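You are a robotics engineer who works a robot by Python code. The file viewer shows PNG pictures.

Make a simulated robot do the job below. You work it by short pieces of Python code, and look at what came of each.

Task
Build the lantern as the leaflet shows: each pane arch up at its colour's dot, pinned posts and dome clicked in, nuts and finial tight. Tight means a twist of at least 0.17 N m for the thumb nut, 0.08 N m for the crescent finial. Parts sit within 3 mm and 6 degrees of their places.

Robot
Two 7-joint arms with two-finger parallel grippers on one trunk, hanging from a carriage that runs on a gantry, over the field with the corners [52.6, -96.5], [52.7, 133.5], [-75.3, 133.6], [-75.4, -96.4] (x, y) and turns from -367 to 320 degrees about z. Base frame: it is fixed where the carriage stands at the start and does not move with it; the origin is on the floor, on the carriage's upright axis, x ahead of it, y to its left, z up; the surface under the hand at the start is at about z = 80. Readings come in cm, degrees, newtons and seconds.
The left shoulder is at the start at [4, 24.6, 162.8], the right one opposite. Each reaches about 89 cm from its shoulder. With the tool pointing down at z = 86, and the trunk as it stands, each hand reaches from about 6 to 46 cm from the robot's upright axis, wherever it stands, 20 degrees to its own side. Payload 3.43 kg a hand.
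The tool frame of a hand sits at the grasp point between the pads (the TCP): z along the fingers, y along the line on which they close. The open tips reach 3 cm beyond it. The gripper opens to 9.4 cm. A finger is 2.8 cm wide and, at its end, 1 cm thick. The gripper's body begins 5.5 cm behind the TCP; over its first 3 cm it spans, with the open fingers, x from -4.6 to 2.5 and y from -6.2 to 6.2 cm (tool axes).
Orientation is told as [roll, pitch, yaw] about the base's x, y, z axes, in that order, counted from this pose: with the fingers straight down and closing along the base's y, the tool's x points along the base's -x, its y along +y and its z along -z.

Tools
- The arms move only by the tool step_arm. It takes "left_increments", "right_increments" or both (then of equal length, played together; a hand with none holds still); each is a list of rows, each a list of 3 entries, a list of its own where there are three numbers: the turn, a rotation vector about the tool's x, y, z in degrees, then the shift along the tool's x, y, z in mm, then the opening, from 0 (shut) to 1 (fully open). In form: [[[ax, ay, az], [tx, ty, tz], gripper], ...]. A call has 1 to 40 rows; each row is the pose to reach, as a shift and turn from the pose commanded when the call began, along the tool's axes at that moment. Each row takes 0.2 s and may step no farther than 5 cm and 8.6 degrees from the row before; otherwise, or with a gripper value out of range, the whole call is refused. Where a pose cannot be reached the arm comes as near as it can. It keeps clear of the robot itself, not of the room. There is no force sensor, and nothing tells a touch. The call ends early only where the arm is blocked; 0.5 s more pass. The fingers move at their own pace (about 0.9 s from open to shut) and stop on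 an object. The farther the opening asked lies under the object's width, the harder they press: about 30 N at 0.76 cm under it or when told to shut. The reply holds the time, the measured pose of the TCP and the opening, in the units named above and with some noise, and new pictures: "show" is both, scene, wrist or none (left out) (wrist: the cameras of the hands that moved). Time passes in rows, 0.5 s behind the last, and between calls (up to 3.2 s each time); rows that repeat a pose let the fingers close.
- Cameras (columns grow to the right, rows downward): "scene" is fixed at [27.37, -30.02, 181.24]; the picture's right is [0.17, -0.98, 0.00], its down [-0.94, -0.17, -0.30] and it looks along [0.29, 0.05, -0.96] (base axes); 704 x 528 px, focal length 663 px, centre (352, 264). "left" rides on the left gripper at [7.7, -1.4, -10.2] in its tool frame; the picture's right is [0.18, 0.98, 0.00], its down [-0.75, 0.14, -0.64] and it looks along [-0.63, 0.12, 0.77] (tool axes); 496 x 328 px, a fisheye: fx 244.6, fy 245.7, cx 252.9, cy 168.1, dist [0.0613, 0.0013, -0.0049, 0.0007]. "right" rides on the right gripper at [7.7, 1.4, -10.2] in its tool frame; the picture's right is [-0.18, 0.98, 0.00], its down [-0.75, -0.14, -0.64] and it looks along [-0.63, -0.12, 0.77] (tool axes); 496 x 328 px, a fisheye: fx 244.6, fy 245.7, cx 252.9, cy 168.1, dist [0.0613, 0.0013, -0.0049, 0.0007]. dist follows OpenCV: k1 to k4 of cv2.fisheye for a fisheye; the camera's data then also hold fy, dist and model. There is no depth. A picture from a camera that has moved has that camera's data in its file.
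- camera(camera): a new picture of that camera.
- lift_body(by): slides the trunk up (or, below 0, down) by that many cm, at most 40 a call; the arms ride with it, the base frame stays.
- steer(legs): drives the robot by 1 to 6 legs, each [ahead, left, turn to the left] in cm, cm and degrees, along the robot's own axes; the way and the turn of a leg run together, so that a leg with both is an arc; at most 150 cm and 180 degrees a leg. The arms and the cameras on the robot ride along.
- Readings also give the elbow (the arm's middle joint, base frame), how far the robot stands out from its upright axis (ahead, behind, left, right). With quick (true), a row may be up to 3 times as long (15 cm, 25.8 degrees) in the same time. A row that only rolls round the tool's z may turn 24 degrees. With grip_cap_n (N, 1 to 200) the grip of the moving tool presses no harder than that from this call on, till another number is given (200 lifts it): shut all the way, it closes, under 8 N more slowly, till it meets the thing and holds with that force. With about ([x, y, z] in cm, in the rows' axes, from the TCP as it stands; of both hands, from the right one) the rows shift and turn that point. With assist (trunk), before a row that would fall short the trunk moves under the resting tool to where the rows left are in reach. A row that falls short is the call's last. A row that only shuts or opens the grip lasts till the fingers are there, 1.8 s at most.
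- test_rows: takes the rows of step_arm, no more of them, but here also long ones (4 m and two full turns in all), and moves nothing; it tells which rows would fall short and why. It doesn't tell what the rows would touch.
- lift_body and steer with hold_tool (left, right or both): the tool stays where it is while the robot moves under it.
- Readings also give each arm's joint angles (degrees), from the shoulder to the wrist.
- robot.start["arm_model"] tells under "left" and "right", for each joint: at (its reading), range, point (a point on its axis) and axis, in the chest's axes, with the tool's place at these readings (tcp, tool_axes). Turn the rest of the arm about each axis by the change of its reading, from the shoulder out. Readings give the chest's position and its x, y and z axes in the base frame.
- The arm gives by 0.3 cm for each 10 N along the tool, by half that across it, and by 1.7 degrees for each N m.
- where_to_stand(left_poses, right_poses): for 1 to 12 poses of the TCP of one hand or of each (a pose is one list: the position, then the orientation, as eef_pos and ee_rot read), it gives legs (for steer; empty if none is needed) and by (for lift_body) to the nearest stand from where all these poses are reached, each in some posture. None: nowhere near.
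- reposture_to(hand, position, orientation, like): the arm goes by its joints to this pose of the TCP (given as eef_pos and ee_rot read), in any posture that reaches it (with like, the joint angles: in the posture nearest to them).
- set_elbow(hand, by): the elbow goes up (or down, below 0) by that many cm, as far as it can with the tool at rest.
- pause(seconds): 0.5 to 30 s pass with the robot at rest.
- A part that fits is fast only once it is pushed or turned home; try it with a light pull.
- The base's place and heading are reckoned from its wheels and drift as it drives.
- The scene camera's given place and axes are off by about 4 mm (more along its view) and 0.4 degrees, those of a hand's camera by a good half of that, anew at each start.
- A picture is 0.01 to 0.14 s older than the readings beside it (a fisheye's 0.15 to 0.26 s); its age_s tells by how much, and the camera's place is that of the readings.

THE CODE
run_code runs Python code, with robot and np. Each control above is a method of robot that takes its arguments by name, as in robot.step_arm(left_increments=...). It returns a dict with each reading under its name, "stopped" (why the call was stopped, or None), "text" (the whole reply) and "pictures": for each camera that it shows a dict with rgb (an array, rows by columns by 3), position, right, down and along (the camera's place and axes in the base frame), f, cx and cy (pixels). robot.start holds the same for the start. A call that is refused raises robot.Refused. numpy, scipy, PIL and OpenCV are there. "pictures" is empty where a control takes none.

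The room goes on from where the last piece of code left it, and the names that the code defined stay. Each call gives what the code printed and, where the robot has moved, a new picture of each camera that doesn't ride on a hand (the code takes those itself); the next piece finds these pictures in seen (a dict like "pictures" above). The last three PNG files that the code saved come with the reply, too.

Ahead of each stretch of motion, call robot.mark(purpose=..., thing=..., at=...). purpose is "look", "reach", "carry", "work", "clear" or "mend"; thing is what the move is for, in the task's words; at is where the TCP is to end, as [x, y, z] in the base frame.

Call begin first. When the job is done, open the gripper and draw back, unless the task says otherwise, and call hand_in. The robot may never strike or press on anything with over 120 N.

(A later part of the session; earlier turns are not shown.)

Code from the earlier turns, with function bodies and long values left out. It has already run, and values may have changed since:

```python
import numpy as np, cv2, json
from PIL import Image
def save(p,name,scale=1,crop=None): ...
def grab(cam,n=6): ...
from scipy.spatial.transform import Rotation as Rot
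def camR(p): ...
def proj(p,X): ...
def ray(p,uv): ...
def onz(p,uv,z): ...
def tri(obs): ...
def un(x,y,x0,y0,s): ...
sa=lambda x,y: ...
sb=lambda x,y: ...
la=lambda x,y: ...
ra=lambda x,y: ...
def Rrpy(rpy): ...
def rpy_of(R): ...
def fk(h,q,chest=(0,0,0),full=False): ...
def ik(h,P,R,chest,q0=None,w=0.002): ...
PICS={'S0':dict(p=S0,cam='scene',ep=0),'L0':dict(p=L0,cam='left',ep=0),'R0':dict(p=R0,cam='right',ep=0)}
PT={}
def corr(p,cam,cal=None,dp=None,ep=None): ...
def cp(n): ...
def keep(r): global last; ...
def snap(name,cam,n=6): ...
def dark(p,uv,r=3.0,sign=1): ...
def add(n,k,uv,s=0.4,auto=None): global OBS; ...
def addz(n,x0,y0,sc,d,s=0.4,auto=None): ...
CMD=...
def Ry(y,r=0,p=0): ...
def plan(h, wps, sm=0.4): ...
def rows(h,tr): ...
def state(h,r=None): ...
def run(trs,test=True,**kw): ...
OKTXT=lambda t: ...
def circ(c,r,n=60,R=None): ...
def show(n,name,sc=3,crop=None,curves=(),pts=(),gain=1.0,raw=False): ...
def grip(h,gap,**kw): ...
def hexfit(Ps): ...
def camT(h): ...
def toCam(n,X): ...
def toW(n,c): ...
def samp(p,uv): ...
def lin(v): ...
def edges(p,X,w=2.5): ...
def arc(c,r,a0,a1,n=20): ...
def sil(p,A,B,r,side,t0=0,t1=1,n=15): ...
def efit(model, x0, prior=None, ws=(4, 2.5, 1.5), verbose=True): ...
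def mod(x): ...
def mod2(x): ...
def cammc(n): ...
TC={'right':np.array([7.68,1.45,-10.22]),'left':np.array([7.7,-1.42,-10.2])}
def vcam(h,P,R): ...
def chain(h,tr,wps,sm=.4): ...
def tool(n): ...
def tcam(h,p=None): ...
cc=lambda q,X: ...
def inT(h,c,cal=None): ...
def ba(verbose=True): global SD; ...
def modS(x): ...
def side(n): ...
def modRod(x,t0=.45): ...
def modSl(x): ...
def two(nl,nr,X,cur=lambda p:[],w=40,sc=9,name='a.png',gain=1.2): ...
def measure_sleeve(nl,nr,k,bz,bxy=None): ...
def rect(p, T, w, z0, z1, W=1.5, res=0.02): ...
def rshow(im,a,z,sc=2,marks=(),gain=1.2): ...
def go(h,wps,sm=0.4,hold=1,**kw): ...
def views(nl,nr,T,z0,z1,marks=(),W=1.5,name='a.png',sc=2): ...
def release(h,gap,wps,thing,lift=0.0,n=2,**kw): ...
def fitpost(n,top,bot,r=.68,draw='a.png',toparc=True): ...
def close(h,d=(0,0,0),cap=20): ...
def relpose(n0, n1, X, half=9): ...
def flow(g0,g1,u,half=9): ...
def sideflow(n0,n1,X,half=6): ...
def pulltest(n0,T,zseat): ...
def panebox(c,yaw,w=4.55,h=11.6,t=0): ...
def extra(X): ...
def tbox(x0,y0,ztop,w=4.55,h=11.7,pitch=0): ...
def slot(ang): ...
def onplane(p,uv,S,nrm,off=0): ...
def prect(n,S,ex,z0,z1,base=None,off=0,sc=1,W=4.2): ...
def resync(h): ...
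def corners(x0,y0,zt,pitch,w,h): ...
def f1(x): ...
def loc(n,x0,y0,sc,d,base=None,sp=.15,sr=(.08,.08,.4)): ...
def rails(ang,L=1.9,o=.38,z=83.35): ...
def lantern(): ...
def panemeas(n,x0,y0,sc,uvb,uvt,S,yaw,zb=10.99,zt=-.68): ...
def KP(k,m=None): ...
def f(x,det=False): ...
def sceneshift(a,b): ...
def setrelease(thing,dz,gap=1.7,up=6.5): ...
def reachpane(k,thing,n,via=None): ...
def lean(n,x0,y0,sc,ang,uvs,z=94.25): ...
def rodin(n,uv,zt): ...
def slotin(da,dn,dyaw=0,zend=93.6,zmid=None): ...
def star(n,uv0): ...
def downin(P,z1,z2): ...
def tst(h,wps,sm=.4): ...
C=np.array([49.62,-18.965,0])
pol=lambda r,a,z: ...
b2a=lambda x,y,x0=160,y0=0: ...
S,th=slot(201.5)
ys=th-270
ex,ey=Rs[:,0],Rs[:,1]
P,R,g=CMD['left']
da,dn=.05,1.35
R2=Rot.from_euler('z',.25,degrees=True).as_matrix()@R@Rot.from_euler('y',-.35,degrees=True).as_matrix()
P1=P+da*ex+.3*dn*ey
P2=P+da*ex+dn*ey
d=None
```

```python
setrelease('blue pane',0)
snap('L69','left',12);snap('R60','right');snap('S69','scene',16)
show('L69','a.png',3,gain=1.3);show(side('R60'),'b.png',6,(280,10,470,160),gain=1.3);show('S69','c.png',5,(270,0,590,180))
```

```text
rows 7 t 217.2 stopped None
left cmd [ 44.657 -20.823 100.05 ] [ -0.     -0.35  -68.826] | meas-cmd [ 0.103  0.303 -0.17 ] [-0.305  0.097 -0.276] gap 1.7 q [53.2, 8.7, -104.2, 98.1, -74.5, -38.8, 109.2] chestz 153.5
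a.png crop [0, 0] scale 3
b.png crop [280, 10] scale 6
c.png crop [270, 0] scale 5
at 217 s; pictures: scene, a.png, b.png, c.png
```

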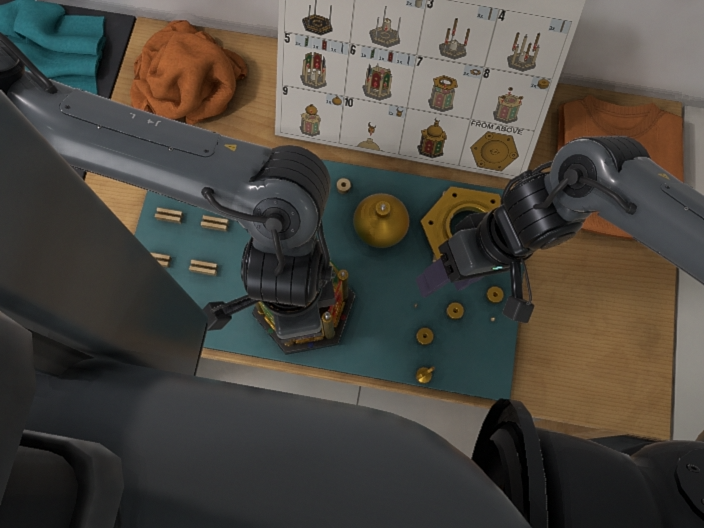

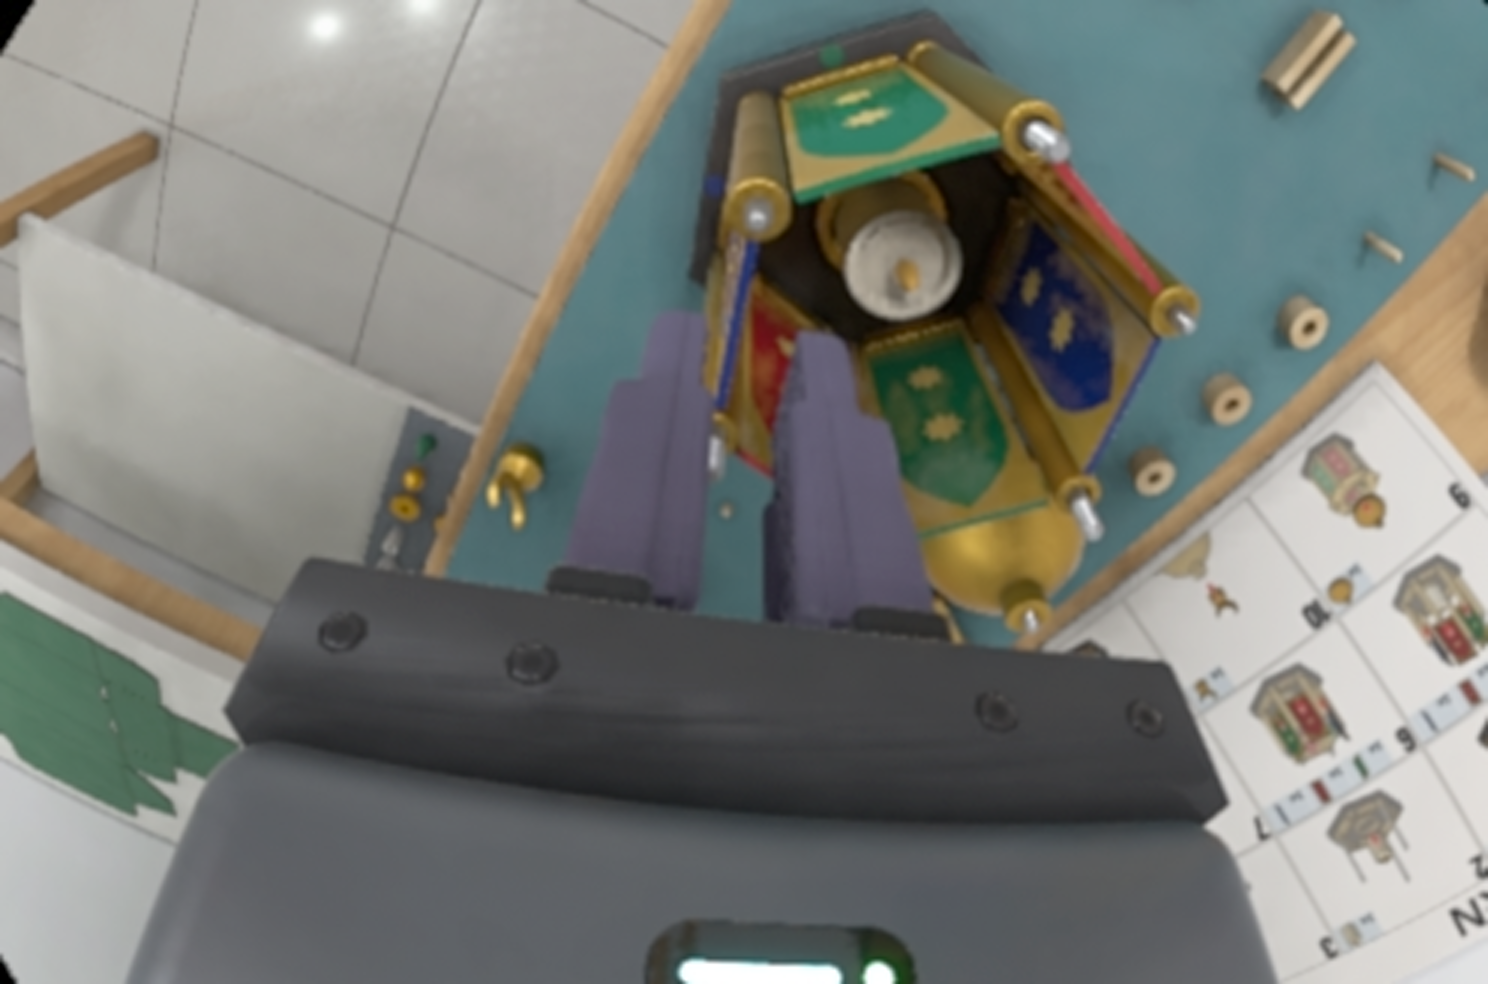

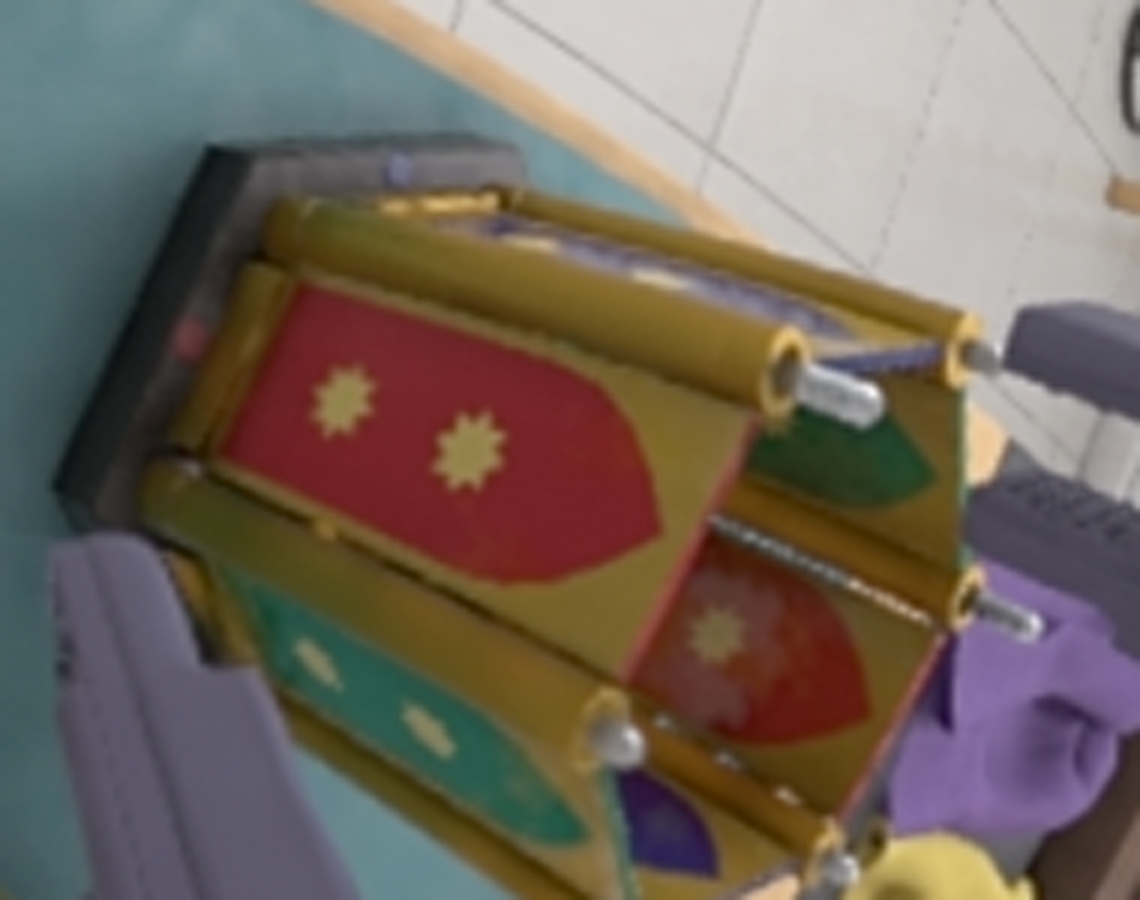

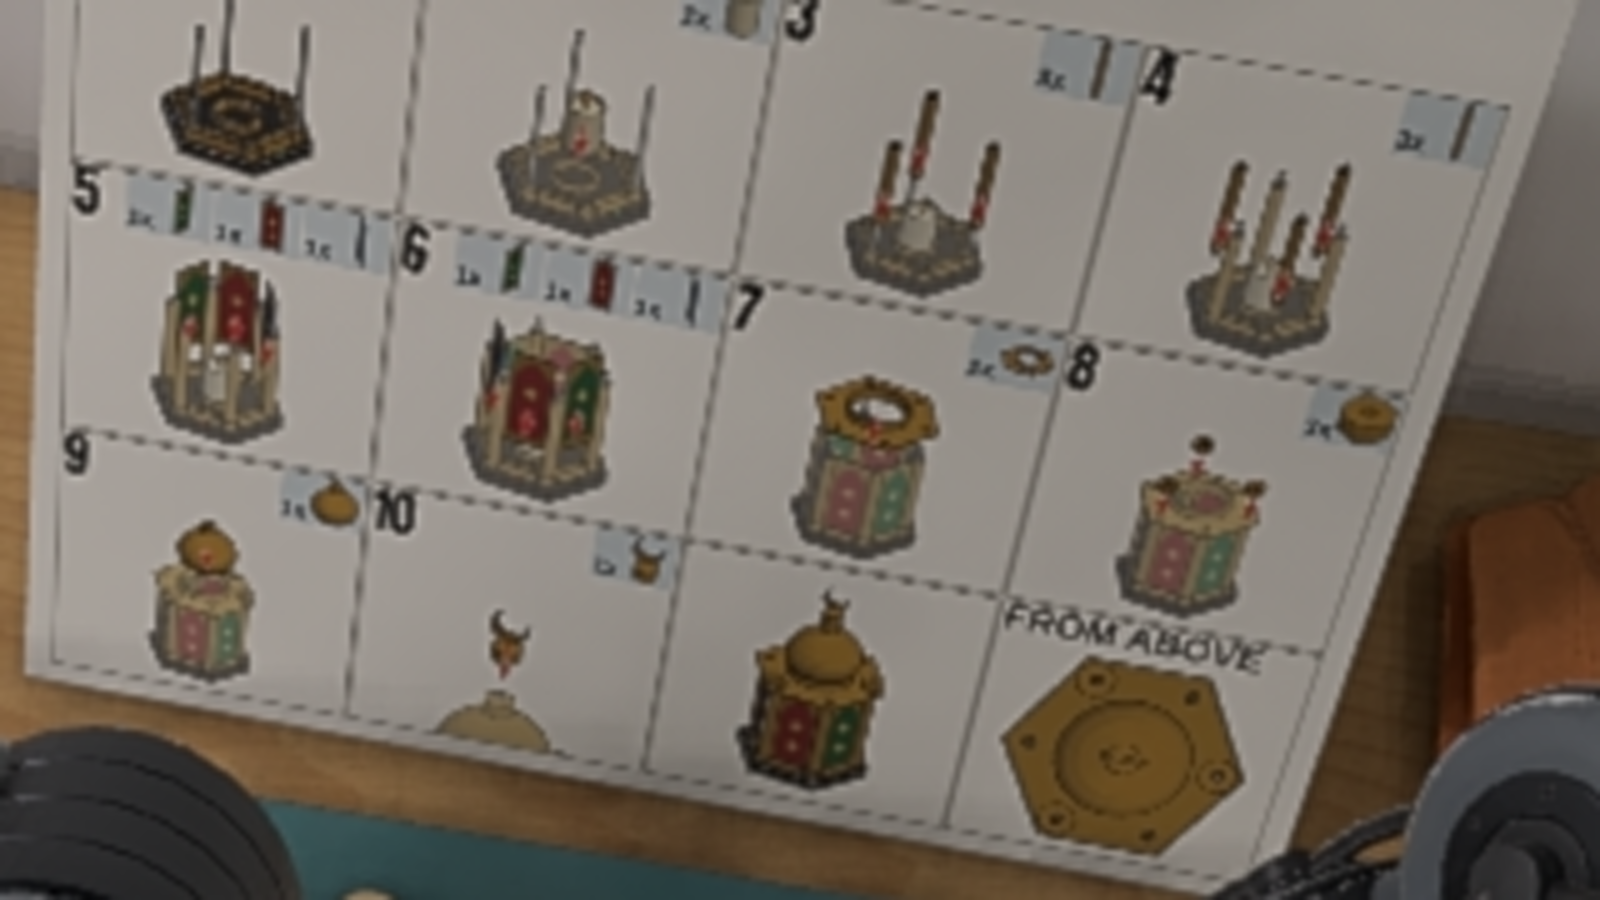

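```python
Cp=np.mean([PT['h%d'%i] for i in range(1,7)],0);print(Cp)
best=[]
for n in PICS:
    if PICS[n]['cam']=='scene': continue
    p=cp(n) if not(n[0]=='R' and int(''.join(c for c in n[1:] if c.isdigit()) or 0)>8) else side(n)
    X=np.array([PT['h%d'%i] for i in range(1,7)]);uv=proj(p,X)
    ins=((uv[:,0]>5)&(uv[:,0]<490)&(uv[:,1]>5)&(uv[:,1]<200)).sum()
    v=Cp-p['position'];d=np.linalg.norm(v);el=np.degrees(np.arcsin(-v[2]/d))
    if ins>=2: print(n,ins,'dist %.1f elev %.0f'%(d,el),p['position'].round(1))
```

```text
[ 66.097 -42.539  82.184]
L0 6 dist 72.9 elev 37 [ 37.5   8.4 125.8]
R0 6 dist 54.7 elev 48 [ 31.9 -29.2 122.7]
L1 4 dist 54.3 elev 53 [ 57.7 -11.1 125.7]
R1 6 dist 43.3 elev 70 [ 52.3 -48.7 122.7]
L2 5 dist 47.2 elev 47 [ 57.8 -11.2 116.5]
R2 6 dist 34.7 elev 64 [ 52.4 -48.9 113.5]
R3 6 dist 31.5 elev 42 [ 49.4 -59.1 103.2]
R4 3 dist 27.6 elev 31 [ 49.2 -59.1  96.3]
R5 2 dist 43.4 elev 37 [ 42.7 -16.7 108.1]
R8 4 dist 30.6 elev 54 [ 48.1 -45.3 106.8]
L6 6 dist 44.6 elev 51 [ 47.9 -21.2 116.8]
R9 4 dist 30.6 elev 54 [ 48.1 -45.3 106.8]
L7 6 dist 43.9 elev 50 [ 47.8 -21.2 115.9]
R10 4 dist 30.6 elev 54 [ 48.1 -45.3 106.8]
L7b 6 dist 43.9 elev 50 [ 47.8 -21.2 115.9]
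R10b 4 dist 30.6 elev 54 [ 48.1 -45.3 106.8]
L8 6 dist 43.1 elev 49 [ 48.  -21.1 114.9]
R11 4 dist 30.6 elev 54 [ 48.1 -45.3 106.8]
L9 6 dist 35.0 elev 37 [ 48.  -21.2 103.1]
R12 4 dist 30.6 elev 54 [ 48.1 -45.3 106.8]
R13 4 dist 30.6 elev 54 [ 48.1 -45.3 106.8]
L11 6 dist 47.3 elev 46 [ 38.  -25.2 116.1]
R14 4 dist 30.6 elev 54 [ 48.1 -45.3 106.8]
L12 3 dist 39.0 elev 32 [ 38.1 -25.2 103.1]
R15 4 dist 30.6 elev 54 [ 48.1 -45.3 106.8]
L14 6 dist 51.4 elev 41 [ 39.5 -14.4 116. ]
R16 4 dist 30.6 elev 54 [ 48.1 -45.3 106.8]
L15 4 dist 43.8 elev 28 [ 39.6 -14.5 103. ]
R17 4 dist 30.6 elev 54 [ 48.1 -45.3 106.8]
R18 4 dist 30.6 elev 54 [ 48.1 -45.3 106.8]
L18 6 dist 40.9 elev 34 [ 45.6 -15.4 105. ]
R19 4 dist 30.6 elev 54 [ 48.1 -45.3 106.8]
L19 4 dist 39.7 elev 32 [ 45.8 -15.5 102.9]
R20 4 dist 30.6 elev 54 [ 48.1 -45.3 106.8]
L20 4 dist 39.7 elev 31 [ 45.7 -15.5 102.9]
R21 4 dist 30.6 elev 54 [ 48.1 -45.3 106.8]
R22 4 dist 30.6 elev 54 [ 48.1 -45.3 106.8]
L21 2 dist 31.8 elev 38 [ 62.4 -17.6 101.6]
L22 3 dist 44.3 elev 30 [ 35.7 -19.3 104.5]
R23 4 dist 30.6 elev 54 [ 48.1 -45.3 106.8]
L23 2 dist 43.3 elev 28 [ 35.9 -19.3 102.8]
R24 4 dist 30.6 elev 54 [ 48.1 -45.3 106.8]
R24p 4 dist 30.6 elev 54 [ 48.1 -45.3 106.8]
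L24 3 dist 28.0 elev 44 [ 62.5 -22.7 101.6]
L25 6 dist 35.2 elev 40 [ 44.5 -26.1 104.6]
R25 4 dist 30.6 elev 54 [ 48.1 -45.3 106.8]
L26 5 dist 34.3 elev 37 [ 44.2 -26.1 102.9]
R26 4 dist 30.6 elev 54 [ 48.1 -45.3 106.8]
R26p 4 dist 30.6 elev 54 [ 48.1 -45.3 106.8]
R27 4 dist 30.6 elev 54 [ 48.1 -45.3 106.8]
L27 5 dist 34.4 elev 37 [ 44.1 -26.1 102.9]
R28 4 dist 30.6 elev 54 [ 48.1 -45.3 106.8]
L31 6 dist 51.4 elev 43 [ 49.2  -8.6 116.9]
R29 4 dist 30.6 elev 54 [ 48.1 -45.3 106.8]
L32 6 dist 47.2 elev 37 [ 49.7  -8.8 110.8]
R30 4 dist 30.6 elev 54 [ 48.1 -45.3 106.8]
L33 6 dist 49.5 elev 40 [ 49.4  -8.7 114.2]
R31 4 dist 30.6 elev 54 [ 48.1 -45.3 106.8]
R32 4 dist 30.6 elev 54 [ 48.1 -45.3 106.8]
L37 4 dist 45.3 elev 31 [ 48.   -8.  105.3]
R33 4 dist 30.6 elev 54 [ 48.1 -45.3 106.8]
L38 4 dist 43.8 elev 31 [ 49.6  -8.7 104.7]
R34 4 dist 30.6 elev 54 [ 48.1 -45.3 106.8]
L39 4 dist 43.4 elev 30 [ 49.7  -8.8 104. ]
R35 4 dist 30.6 elev 54 [ 48.1 -45.3 106.8]
R36 4 dist 30.6 elev 54 [ 48.1 -45.3 106.8]
L41 4 dist 44.8 elev 31 [ 42.7 -12.1 105.3]
R37 4 dist 30.6 elev 54 [ 48.1 -45.3 106.8]
L42 4 dist 43.2 elev 30 [ 42.6 -13.6 104. ]
R38 4 dist 30.6 elev 54 [ 48.1 -45.3 106.8]
R39 4 dist 30.6 elev 54 [ 48.1 -45.3 106.8]
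R40 4 dist 30.6 elev 54 [ 48.1 -45.3 106.8]
R41 4 dist 30.6 elev 54 [ 48.1 -45.3 106.8]
R42 4 dist 30.6 elev 54 [ 48.1 -45.3 106.8]
L46 2 dist 45.4 elev 38 [ 50.7 -10.2 110.1]
L48 6 dist 35.8 elev 40 [ 58.5 -16.3 105.3]
R43 4 dist 30.6 elev 54 [ 48.1 -45.3 106.8]
L49 6 dist 36.0 elev 39 [ 58.2 -15.7 104.9]
R44 4 dist 30.6 elev 54 [ 48.1 -45.3 106.8]
L50 6 dist 36.6 elev 39 [ 58.  -15.4 105.5]
R45 4 dist 30.6 elev 54 [ 48.1 -45.3 106.8]
L51 6 dist 35.9 elev 39 [ 58.  -15.9 104.8]
R46 4 dist 30.6 elev 54 [ 48.1 -45.3 106.8]
L52 6 dist 36.3 elev 39 [ 57.8 -15.4 104.9]
R47 4 dist 30.6 elev 54 [ 48.1 -45.3 106.8]
L53 6 dist 36.0 elev 40 [ 58.7 -16.1 105.4]
R48 4 dist 30.6 elev 54 [ 48.1 -45.3 106.8]
L54 6 dist 36.5 elev 38 [ 58.  -15.2 104.8]
R49 4 dist 30.6 elev 54 [ 48.1 -45.3 106.8]
L55 6 dist 35.7 elev 37 [ 57.9 -15.1 103.5]
R50 4 dist 30.6 elev 54 [ 48.1 -45.3 106.8]
R51 4 dist 30.6 elev 54 [ 48.1 -45.3 106.8]
L56 6 dist 40.0 elev 44 [ 58. -15. 110.]
R52 4 dist 30.6 elev 54 [ 48.1 -45.3 106.8]
R53 4 dist 30.6 elev 54 [ 48.1 -45.3 106.8]
R54 4 dist 30.6 elev 54 [ 48.1 -45.3 106.8]
R55 4 dist 30.6 elev 54 [ 48.1 -45.3 106.8]
R56 4 dist 30.6 elev 54 [ 48.1 -45.3 106.8]
L64 2 dist 41.0 elev 43 [ 58.6 -13.7 110.3]
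R57 4 dist 30.6 elev 54 [ 48.1 -45.3 106.8]
R58 4 dist 30.6 elev 54 [ 48.1 -45.3 106.8]
R59 4 dist 30.6 elev 54 [ 48.1 -45.3 106.8]
R60 4 dist 30.6 elev 54 [ 48.1 -45.3 106.8]
at 217 s; pictures: none, as the robot has not moved
```

```python
def around(n,X,rad,out=640,gain=1.3,curves=(),pts=()):
    p=cp(n) if isinstance(n,str) else n
    u=proj(p,np.array([X]))[0];r=rad/np.linalg.norm(X-p['position'])*p['f']*1.05
    crop=(u[0]-r,u[1]-r,u[0]+r,u[1]+r);sc=max(1,int(round(out/(2*r))))
    im=show(p,None,sc,crop,curves,pts,gain);c=[max(0,int(crop[0])),max(0,int(crop[1]))]
    o=np.zeros((out,out,3),np.uint8);h,w=min(out,im.shape[0]),min(out,im.shape[1]);o[:h,:w]=im[:h,:w]
    print(n if isinstance(n,str) else '', 'crop',c,'sc',sc);return o
def grid(ims,name,nc=3):
    while len(ims)%nc: ims=ims+[ims[0]*0]
    Image.fromarray(np.vstack([np.hstack(ims[i:i+nc]) for i in range(0,len(ims),nc)])).save(name)
grid([around(n,Cp,9.5) for n in ['R2','R3','R4','L55','L9','L27']],'a.png')
Dm=np.array([64.57,-28.54,85])
grid([around(n,Dm,6.5) for n in ['R2','R3','L55','L9','L27','L23']],'b.png')
```

```text
R2 crop [245, 19] sc 5
R3 crop [363, 41] sc 4
R4 crop [387, 66] sc 4
L55 crop [333, 104] sc 5
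L9 crop [0, 75] sc 5
L27 crop [23, 104] sc 5
R2 crop [374, 32] sc 7
R3 crop [495, 53] sc 7
L55 crop [317, 30] sc 5
L9 crop [83, 100] sc 5
L27 crop [134, 139] sc 5
L23 crop [97, 185] sc 7
at 217 s; pictures: a.png, b.png
```

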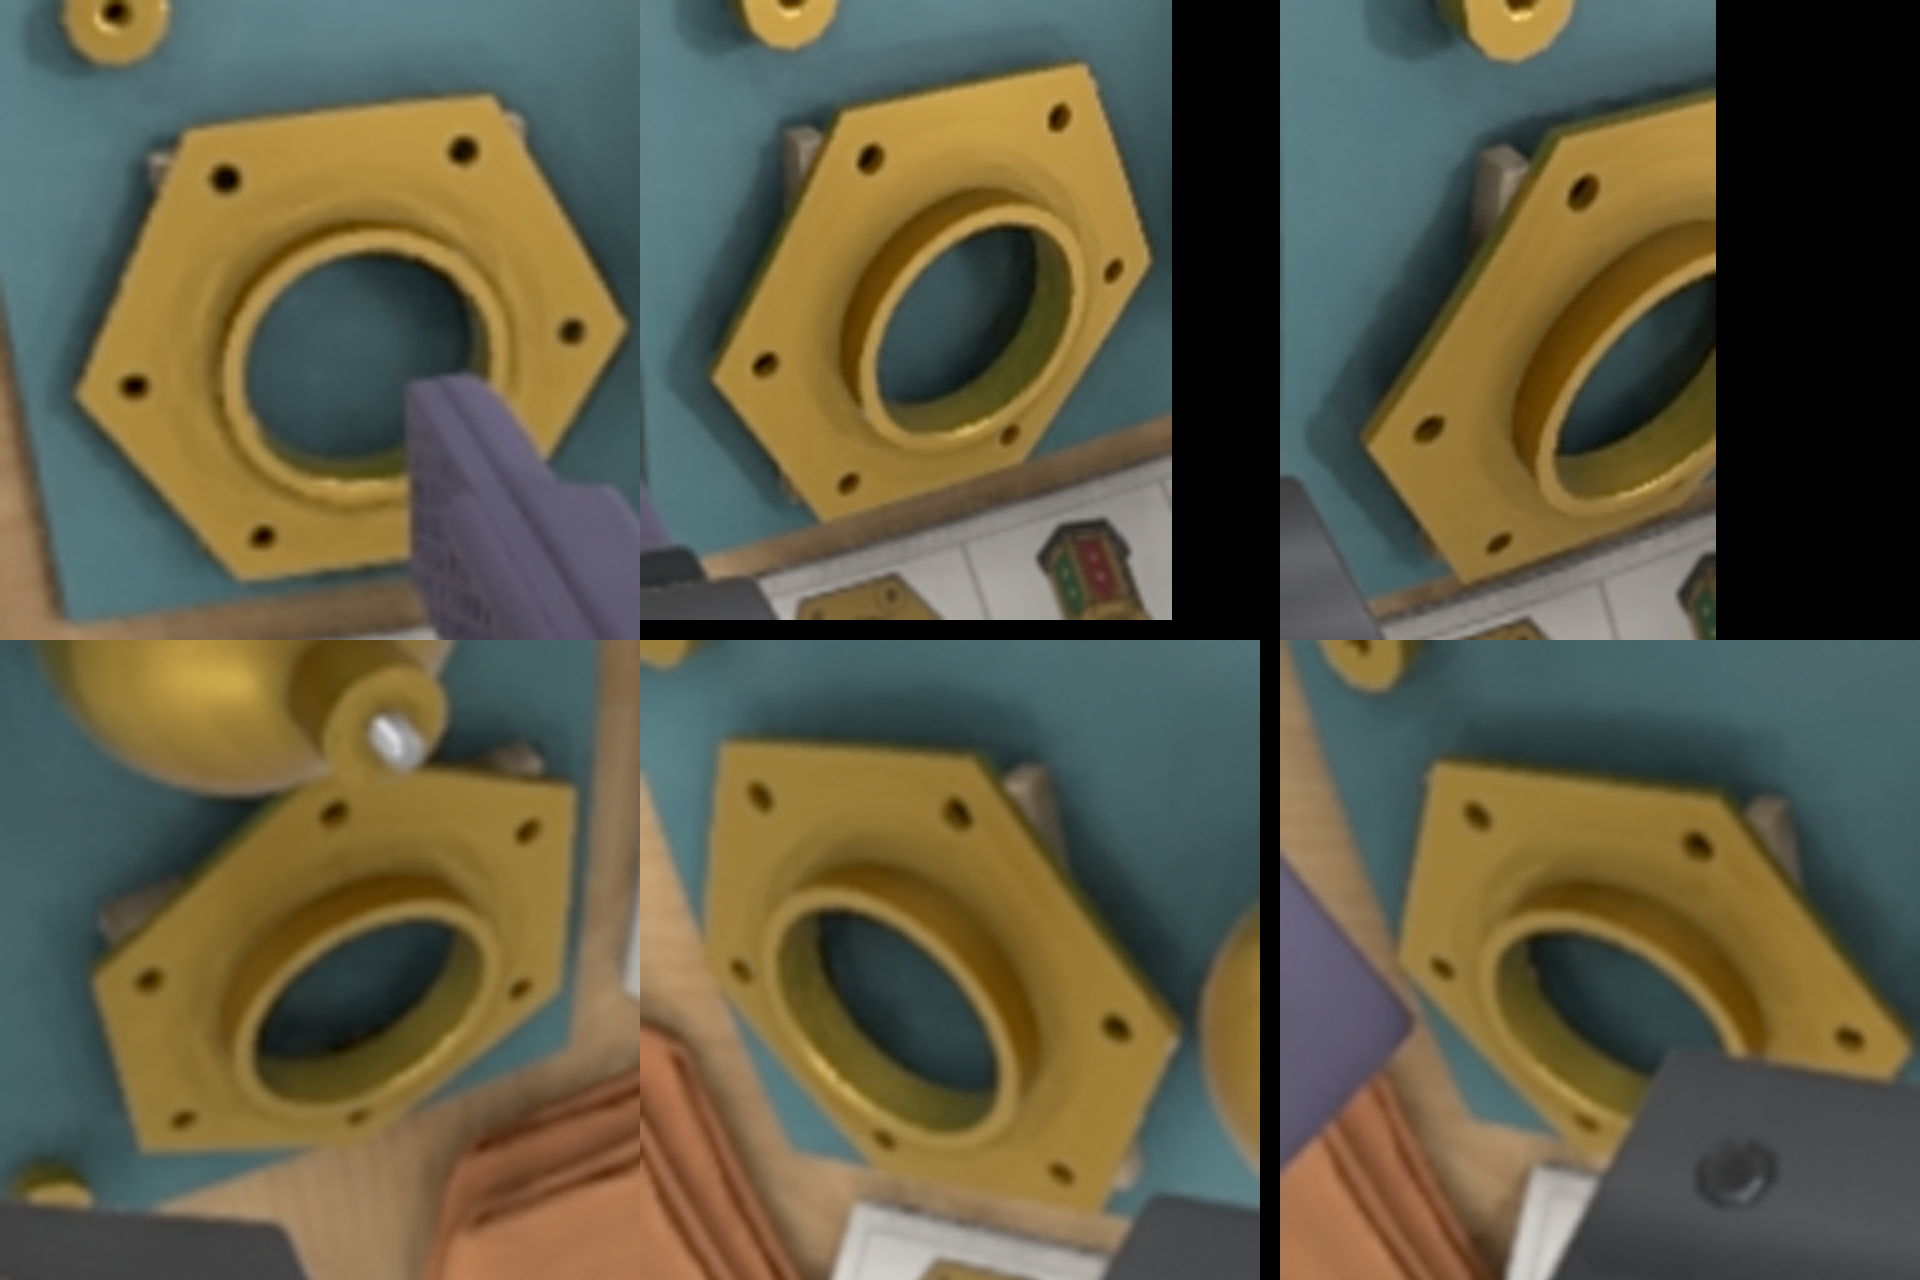

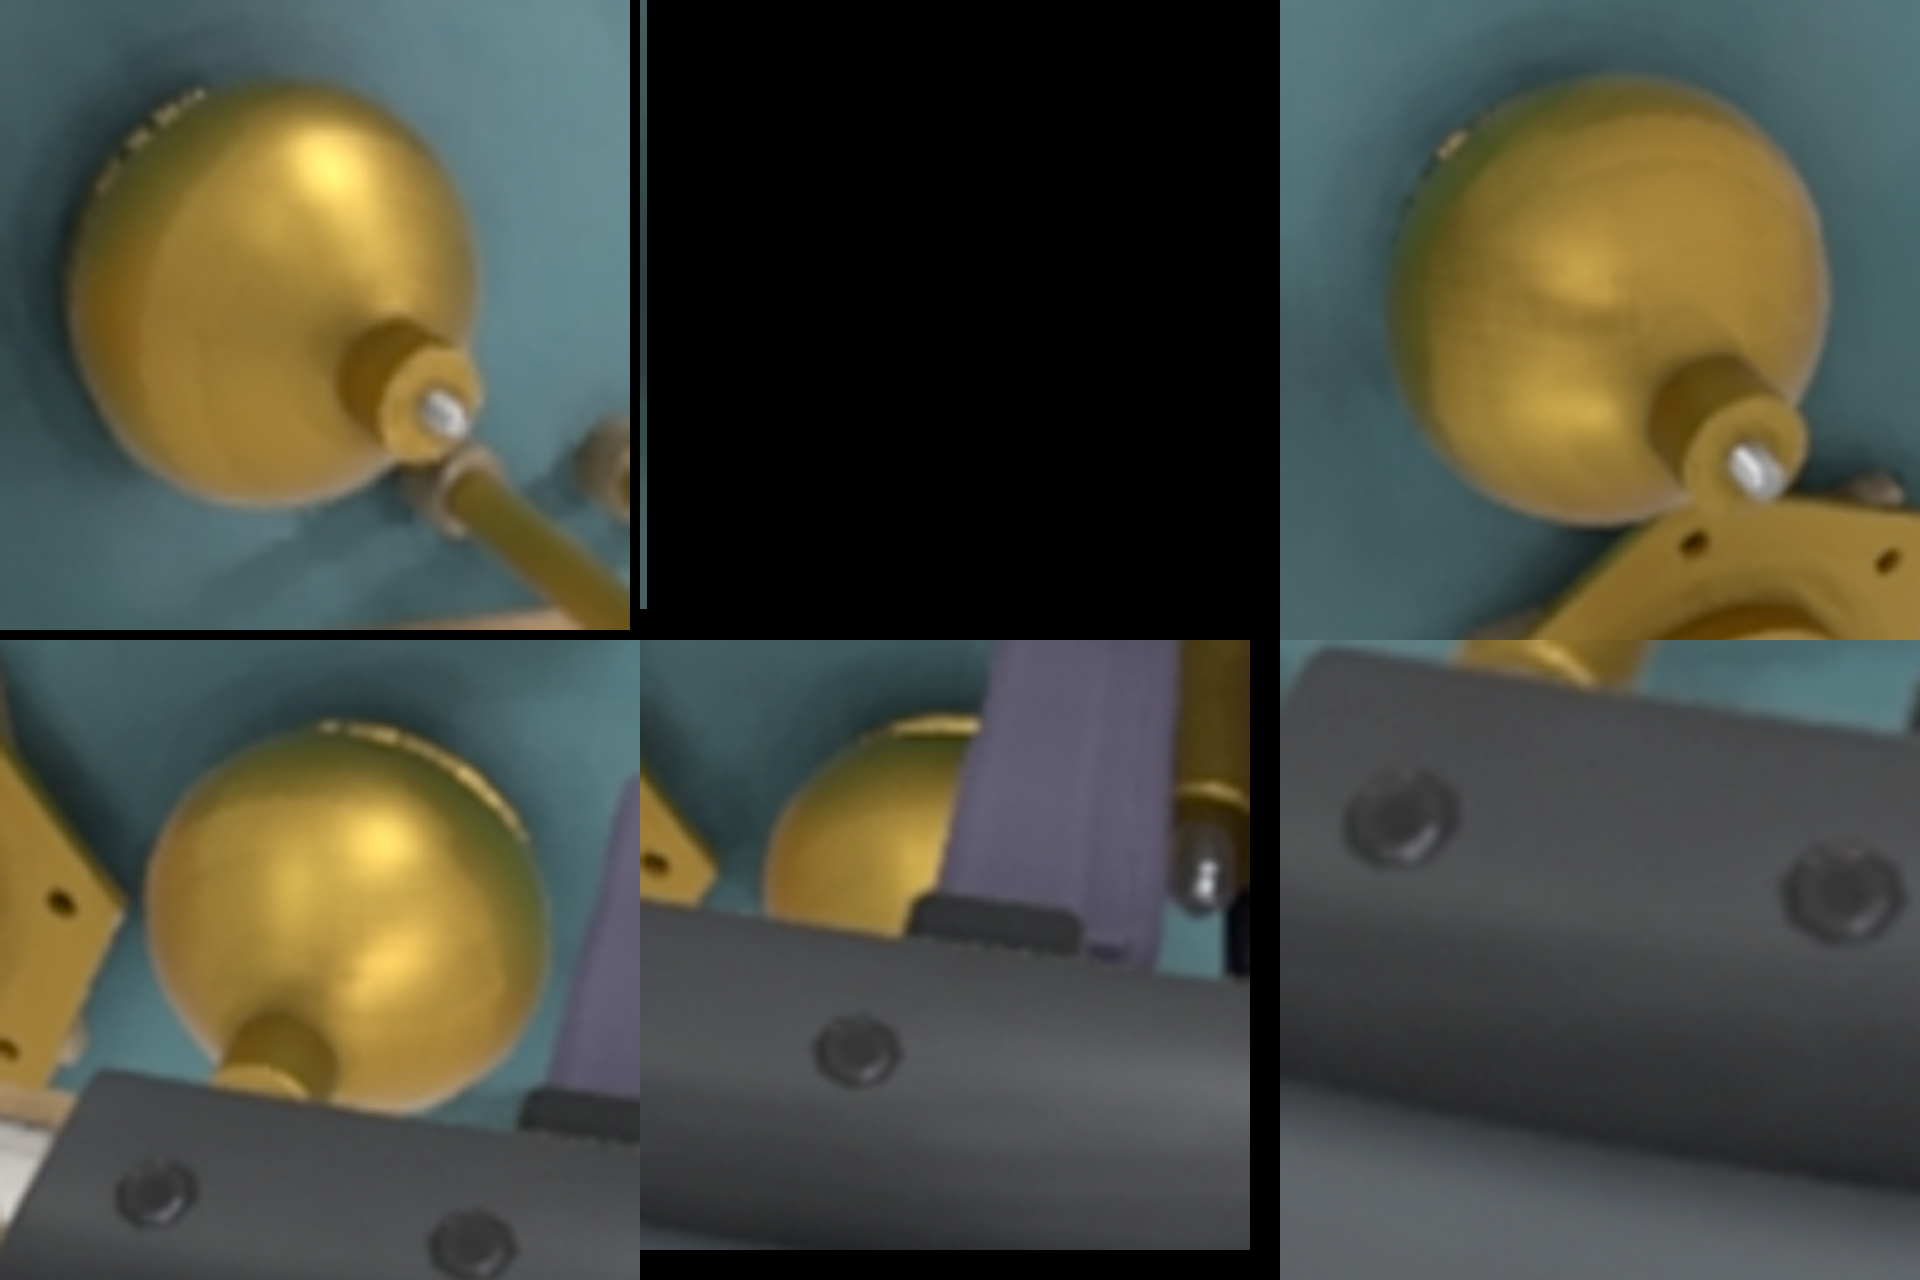

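```python
print(TC)
def hexa(C,R,a0,z): return np.array([[C[0]+R*np.cos(np.radians(a0+60*i)),C[1]+R*np.sin(np.radians(a0+60*i)),z] for i in range(7)])
def dens(c,n=10): return np.vstack([np.linspace(c[i],c[i+1],n) for i in range(len(c)-1)])
def cir(C,r,z,n=48): t=np.linspace(0,2*np.pi,n+1);return np.c_[C[0]+r*np.cos(t),C[1]+r*np.sin(t),np.full(n+1,z)]
cv=[cir(Cp,3.8,83.4),cir(Cp,3.25,83.4),(cir(Cp,3.8,82.18),1),(cir(Cp,3.25,81.7),2),(dens(hexa(Cp,7.8,90,82.18)),1)]+[cir(PT['h%d'%i],.4,82.18,12) for i in range(1,7)]
grid([around(n,Cp,8.5,900,curves=cv) for n in ['R2','R3','L55','L9']],'a.png',2)
```

```text
{'right': array([  7.68,   1.45, -10.22]), 'left': array([  7.7 ,  -1.42, -10.2 ])}
R2 crop [253, 26] sc 7
R3 crop [371, 49] sc 6
L55 crop [340, 111] sc 7
L9 crop [0, 83] sc 7
at 217 s; pictures: a.png
```

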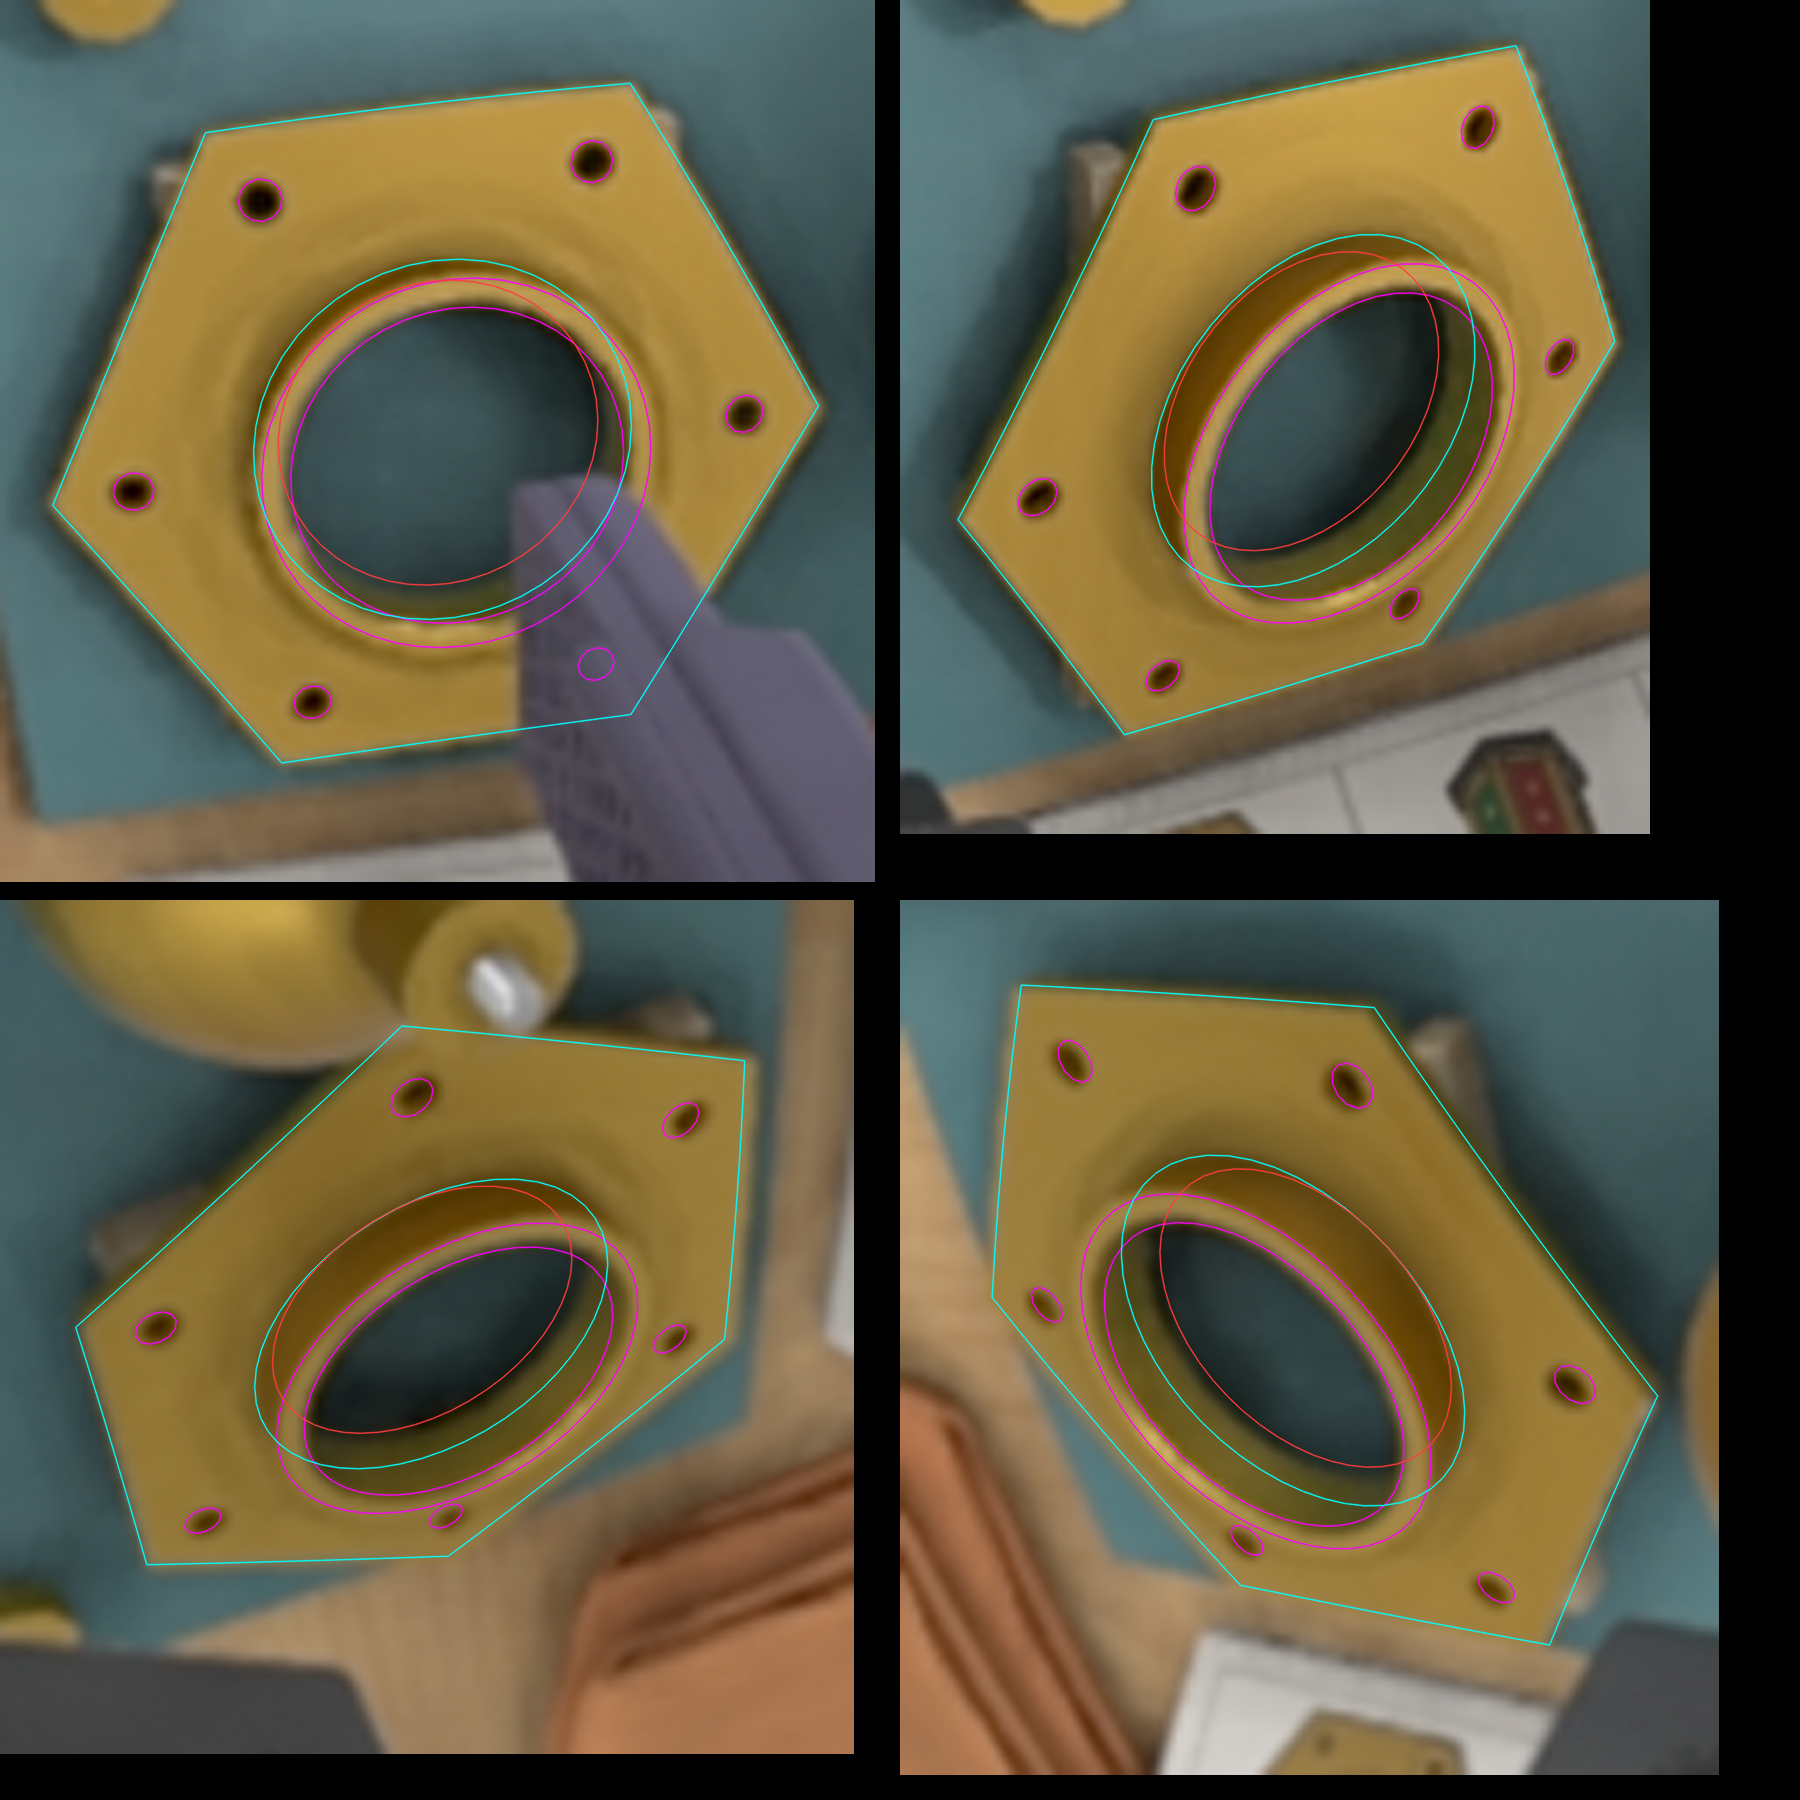

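```python
mask=np.zeros((328,496),np.uint8)
cv2.fillPoly(mask,[(np.array([(305,560),(1170,660),(1225,800),(1280,984),(130,984),(230,740),(228,705)])/3).astype(np.int32),(np.array([(565,575),(615,380),(655,312),(845,335),(890,420),(930,612)])/3).astype(np.int32)],1)
free=np.pad(1-mask,1);dist=cv2.distanceTransform(free,cv2.DIST_L2,3)[1:-1,1:-1]
tg=np.vstack([hexa(C,7.8,-9,94.5)[:6],hexa(C,7.8,-9,97.3)[:6],[[C[0],C[1],108]],[[C[0],C[1]+7.5,82.5]]])
hand=np.array([(x,y,z) for x in(-1.4,1.4) for y in(-2.7,2.7) for z in(3,-2)]+[(x,y,z) for x in(-4.6,2.5) for y in(-6.2,0,6.2) for z in(-5.5,-8.5)]+[(x,y,z) for x in(-4.6,4.6) for y in(-4.6,4.6) for z in(-12,-18,-24)]+[(x,y,z) for x in(5.5,10) for y in(-3.7,.9) for z in(-9,-14)],float)
rods=[PT[k][:2] for k in('rodFt','rodLt','rodRt')]+[C[:2]]
def clear(P,R):
    X=P+hand@R.T;c=[X[:,2].min()-83.5]
    d0=np.linalg.norm(X[:,:2]-C[:2],axis=1);c.append((d0-9).min())
    for r_ in rods:
        d=np.linalg.norm(X[:,:2]-r_,axis=1);rad=np.where(X[:,2]>101,11,5);c.append((d-rad).min())
    return min(c)
res=[];rng=np.random.default_rng(0)
for i in range(60000):
    rpy=[rng.uniform(-50,50),rng.uniform(-40,40),rng.uniform(-200,10)];R=Rrpy(rpy)
    if R[2,2]>-.7: continue
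    cpos=np.array([rng.uniform(38,70),rng.uniform(-8,12),rng.uniform(99,106)]);P=cpos-R@TC['left']
    cl=clear(P,R)
    if cl<2.5: continue
    v=vcam('left',P,R);
    if ((tg-v['position'])@v['along']).min()<1: continue
    uv=proj(v,tg)
    if (uv<0).any() or (uv[:,0]>495).any() or (uv[:,1]>327).any(): continue
    m=dist[uv[:,1].astype(int),uv[:,0].astype(int)].min()
    if m<8: continue
    w=np.array([C[0],C[1],95.5])-cpos
    res.append((np.linalg.norm(w),np.degrees(np.arcsin(-w[2]/np.linalg.norm(w))),cl,m,*P,*rpy,*cpos))
res=np.array(sorted(res));print(len(res));np.set_printoptions(linewidth=200);print(res[:25].round(1))
```

```text
68
[[  28.1   15.4    2.9   22.8   61.5   -5.1   95.9  -43.8   -9.1  -52.5   60.9    5.7  103. ]
 [  30.     7.7    3.     9.6   37.5   -2.1   93.7   43.3   -4.8 -146.5   39.9    9.1   99.5]
 [  30.4   11.3    2.6   28.6   54.2    1.7   96.1   31.7  -17.  -189.2   64.8    6.6  101.4]
 [  30.4    9.     4.3   27.7   56.     1.4   95.8   38.7  -17.5 -199.8   67.4    5.3  100.2]
 [  30.5    8.5    3.3   17.2   50.2    3.2   95.4  -32.   -28.4  -12.    40.1    9.7  100. ]
 [  30.6    9.     3.6   32.5   55.     1.4   95.3   37.8  -14.8 -192.2   65.6    6.7  100.3]
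 [  30.6   18.1    5.     8.6   61.9   -1.3   97.1  -32.2   -9.9  -50.3   59.2    8.5  105. ]
 [  30.9   18.1    4.5   17.2   63.9   -2.8   97.6  -31.8  -12.7  -57.7   62.3    7.5  105.1]
 [  30.9   17.6    3.5   11.5   53.8    0.7   98.8   45.4   -0.6 -190.9   63.     7.3  104.9]
 [  31.    11.1    3.7   14.3   39.7    0.5   95.7   41.5   -6.4 -157.3   44.4   11.   101.5]
 [  31.    15.1    2.7    8.6   68.8   -7.4   98.    -9.7  -27.8  -87.2   68.6    4.2  103.6]
 [  31.    10.3    3.4   12.3   56.2    0.3   98.1   35.4  -28.2 -188.3   67.4    5.8  101.1]
 [  31.1    9.     6.3   18.1   61.8   -1.    94.   -40.4  -15.5  -49.8   59.8   10.1  100.4]
 [  31.2    7.     3.4   22.    48.5    3.2   95.6  -33.1  -32.8  -11.6   38.1    9.8   99.3]
 [  31.4    8.8    3.4   20.1   53.1    2.5   93.9   37.    -6.  -181.5   61.7    9.6  100.3]
 [  31.4   15.1    3.2   18.1   41.4    0.5   95.6   41.5   10.7 -146.6   42.3   10.5  103.7]
 [  31.4   15.     4.3   15.3   43.9    2.3   96.5   44.8    7.2 -171.4   49.4   11.4  103.7]
 [  31.5   16.8    6.7    9.6   64.7   -2.4   96.7  -42.4   -4.2  -49.    63.7    7.7  104.6]
 [  31.5   12.8    2.6   22.    50.9    2.7   97.9  -29.3  -29.3  -23.7   41.9   10.7  102.5]
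 [  31.6   18.5    2.9   22.9   39.    -0.9   98.    40.4    5.7 -144.9   40.3    9.5  105.5]
 [  31.6   11.8    2.5    9.6   45.6    2.5   98.2   32.7  -25.4 -164.7   53.7   11.7  102. ]
 [  31.6    9.1    4.2   15.3   39.4    1.2   94.7   36.9  -10.5 -152.2   43.9   11.7  100.5]
 [  31.7   11.6    3.4   19.1   52.5    2.6   96.   -34.1  -21.3  -30.2   45.7   11.8  101.8]
 [  31.8    8.2    2.9   16.2   51.5    3.3   94.3   30.5  -15.2 -174.5   60.4   10.6  100. ]
 [  31.9    6.8    4.8    8.3   68.7   -6.5   95.8   -8.6  -37.4  -92.    69.2    5.9   99.3]]
at 217 s; pictures: none, as the robot has not moved
```

```python
def score(x):
    P=x[:3];R=Rrpy(x[3:]);v=vcam('left',P,R);uv=proj(v,tg)
    if (uv<0).any() or (uv[:,0]>495).any() or (uv[:,1]>327).any(): return 1e3
    m=dist[uv[:,1].astype(int),uv[:,0].astype(int)].min();cl=clear(P,R);w=np.array([C[0],C[1],95.5])-v['position'];el=np.degrees(np.arcsin(-w[2]/np.linalg.norm(w)))
    return np.linalg.norm(w)+max(0,14-m)*.5+max(0,3-cl)*3+abs(el-16)*.3+max(0,R[2,2]+.72)*60
x=np.array([61.5,-5.1,95.9,-43.8,-9.1,-52.5]);s0=score(x)
for i in range(8000):
    y=x+rng.normal(size=6)*[.4,.4,.4,1.5,1.5,2]*rng.uniform(.1,1.5);s1=score(y)
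    if s1<s0: x,s0=y,s1
x=x.round(1);print(x,s0,clear(x[:3],Rrpy(x[3:])));v=vcam('left',x[:3],Rrpy(x[3:]));print(v['position']);print(proj(v,tg).round())
LP=x.copy()
im=PICS['L69']['p']['rgb'].copy();v['rgb']=im;show(v,'a.png',2,None,[dens(hexa(C,7.8,-9,94.7)),dens(hexa(C,8.3,-9,82.5))],[PT['rodFt'],PT['rodLt'],PT['rodRt'],tg[-2]])
trl=plan('left',[((47,-17,101),None,None,14),((56,-8,101.5),Rot.from_matrix([CMD['left'][1],Rrpy(LP[3:])]).mean().as_matrix(),None,16),(LP[:3],Rrpy(LP[3:]),None,12)])
Gp=np.array([Cp[0],Cp[1],85.6])
trr=plan('right',[((62,-41.5,96),Rrpy([8,0,29.5]),8,14),((Gp[0],Gp[1],91),30,9.1,12),(Gp+[0,0,1],None,None,9),(Gp,None,None,4)])
n=max(len(trl),len(trr));pad=lambda t,n:t+[t[-1]]*(n-len(t))
print(len(trl),len(trr),robot.test_rows(left_increments=rows('left',pad(trl,n)),right_increments=rows('right',pad(trr,n)))['text'])
print(last['right_joint angles'])
```

```text
[ 60.1  -4.5  96.  -42.6 -10.1 -43.7] 27.276098612218004 2.99712877256942
[ 57.593   5.999 102.988]
[[169. 145.]
 [176. 102.]
 [140.  16.]
 [111.  14.]
 [114.  66.]
 [139. 120.]
 [147. 158.]
 [147. 116.]
 [107.  26.]
 [ 86.  22.]
 [ 94.  74.]
 [120. 130.]
 [ 15. 141.]
 [258.  18.]]
a.png crop [0, 0] scale 2
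11 12 every row is in reach
[38.9, 46.9, -78.2, 90.9, -58.6, -7.6, 93.1]
at 217 s; pictures: scene, a.png
```

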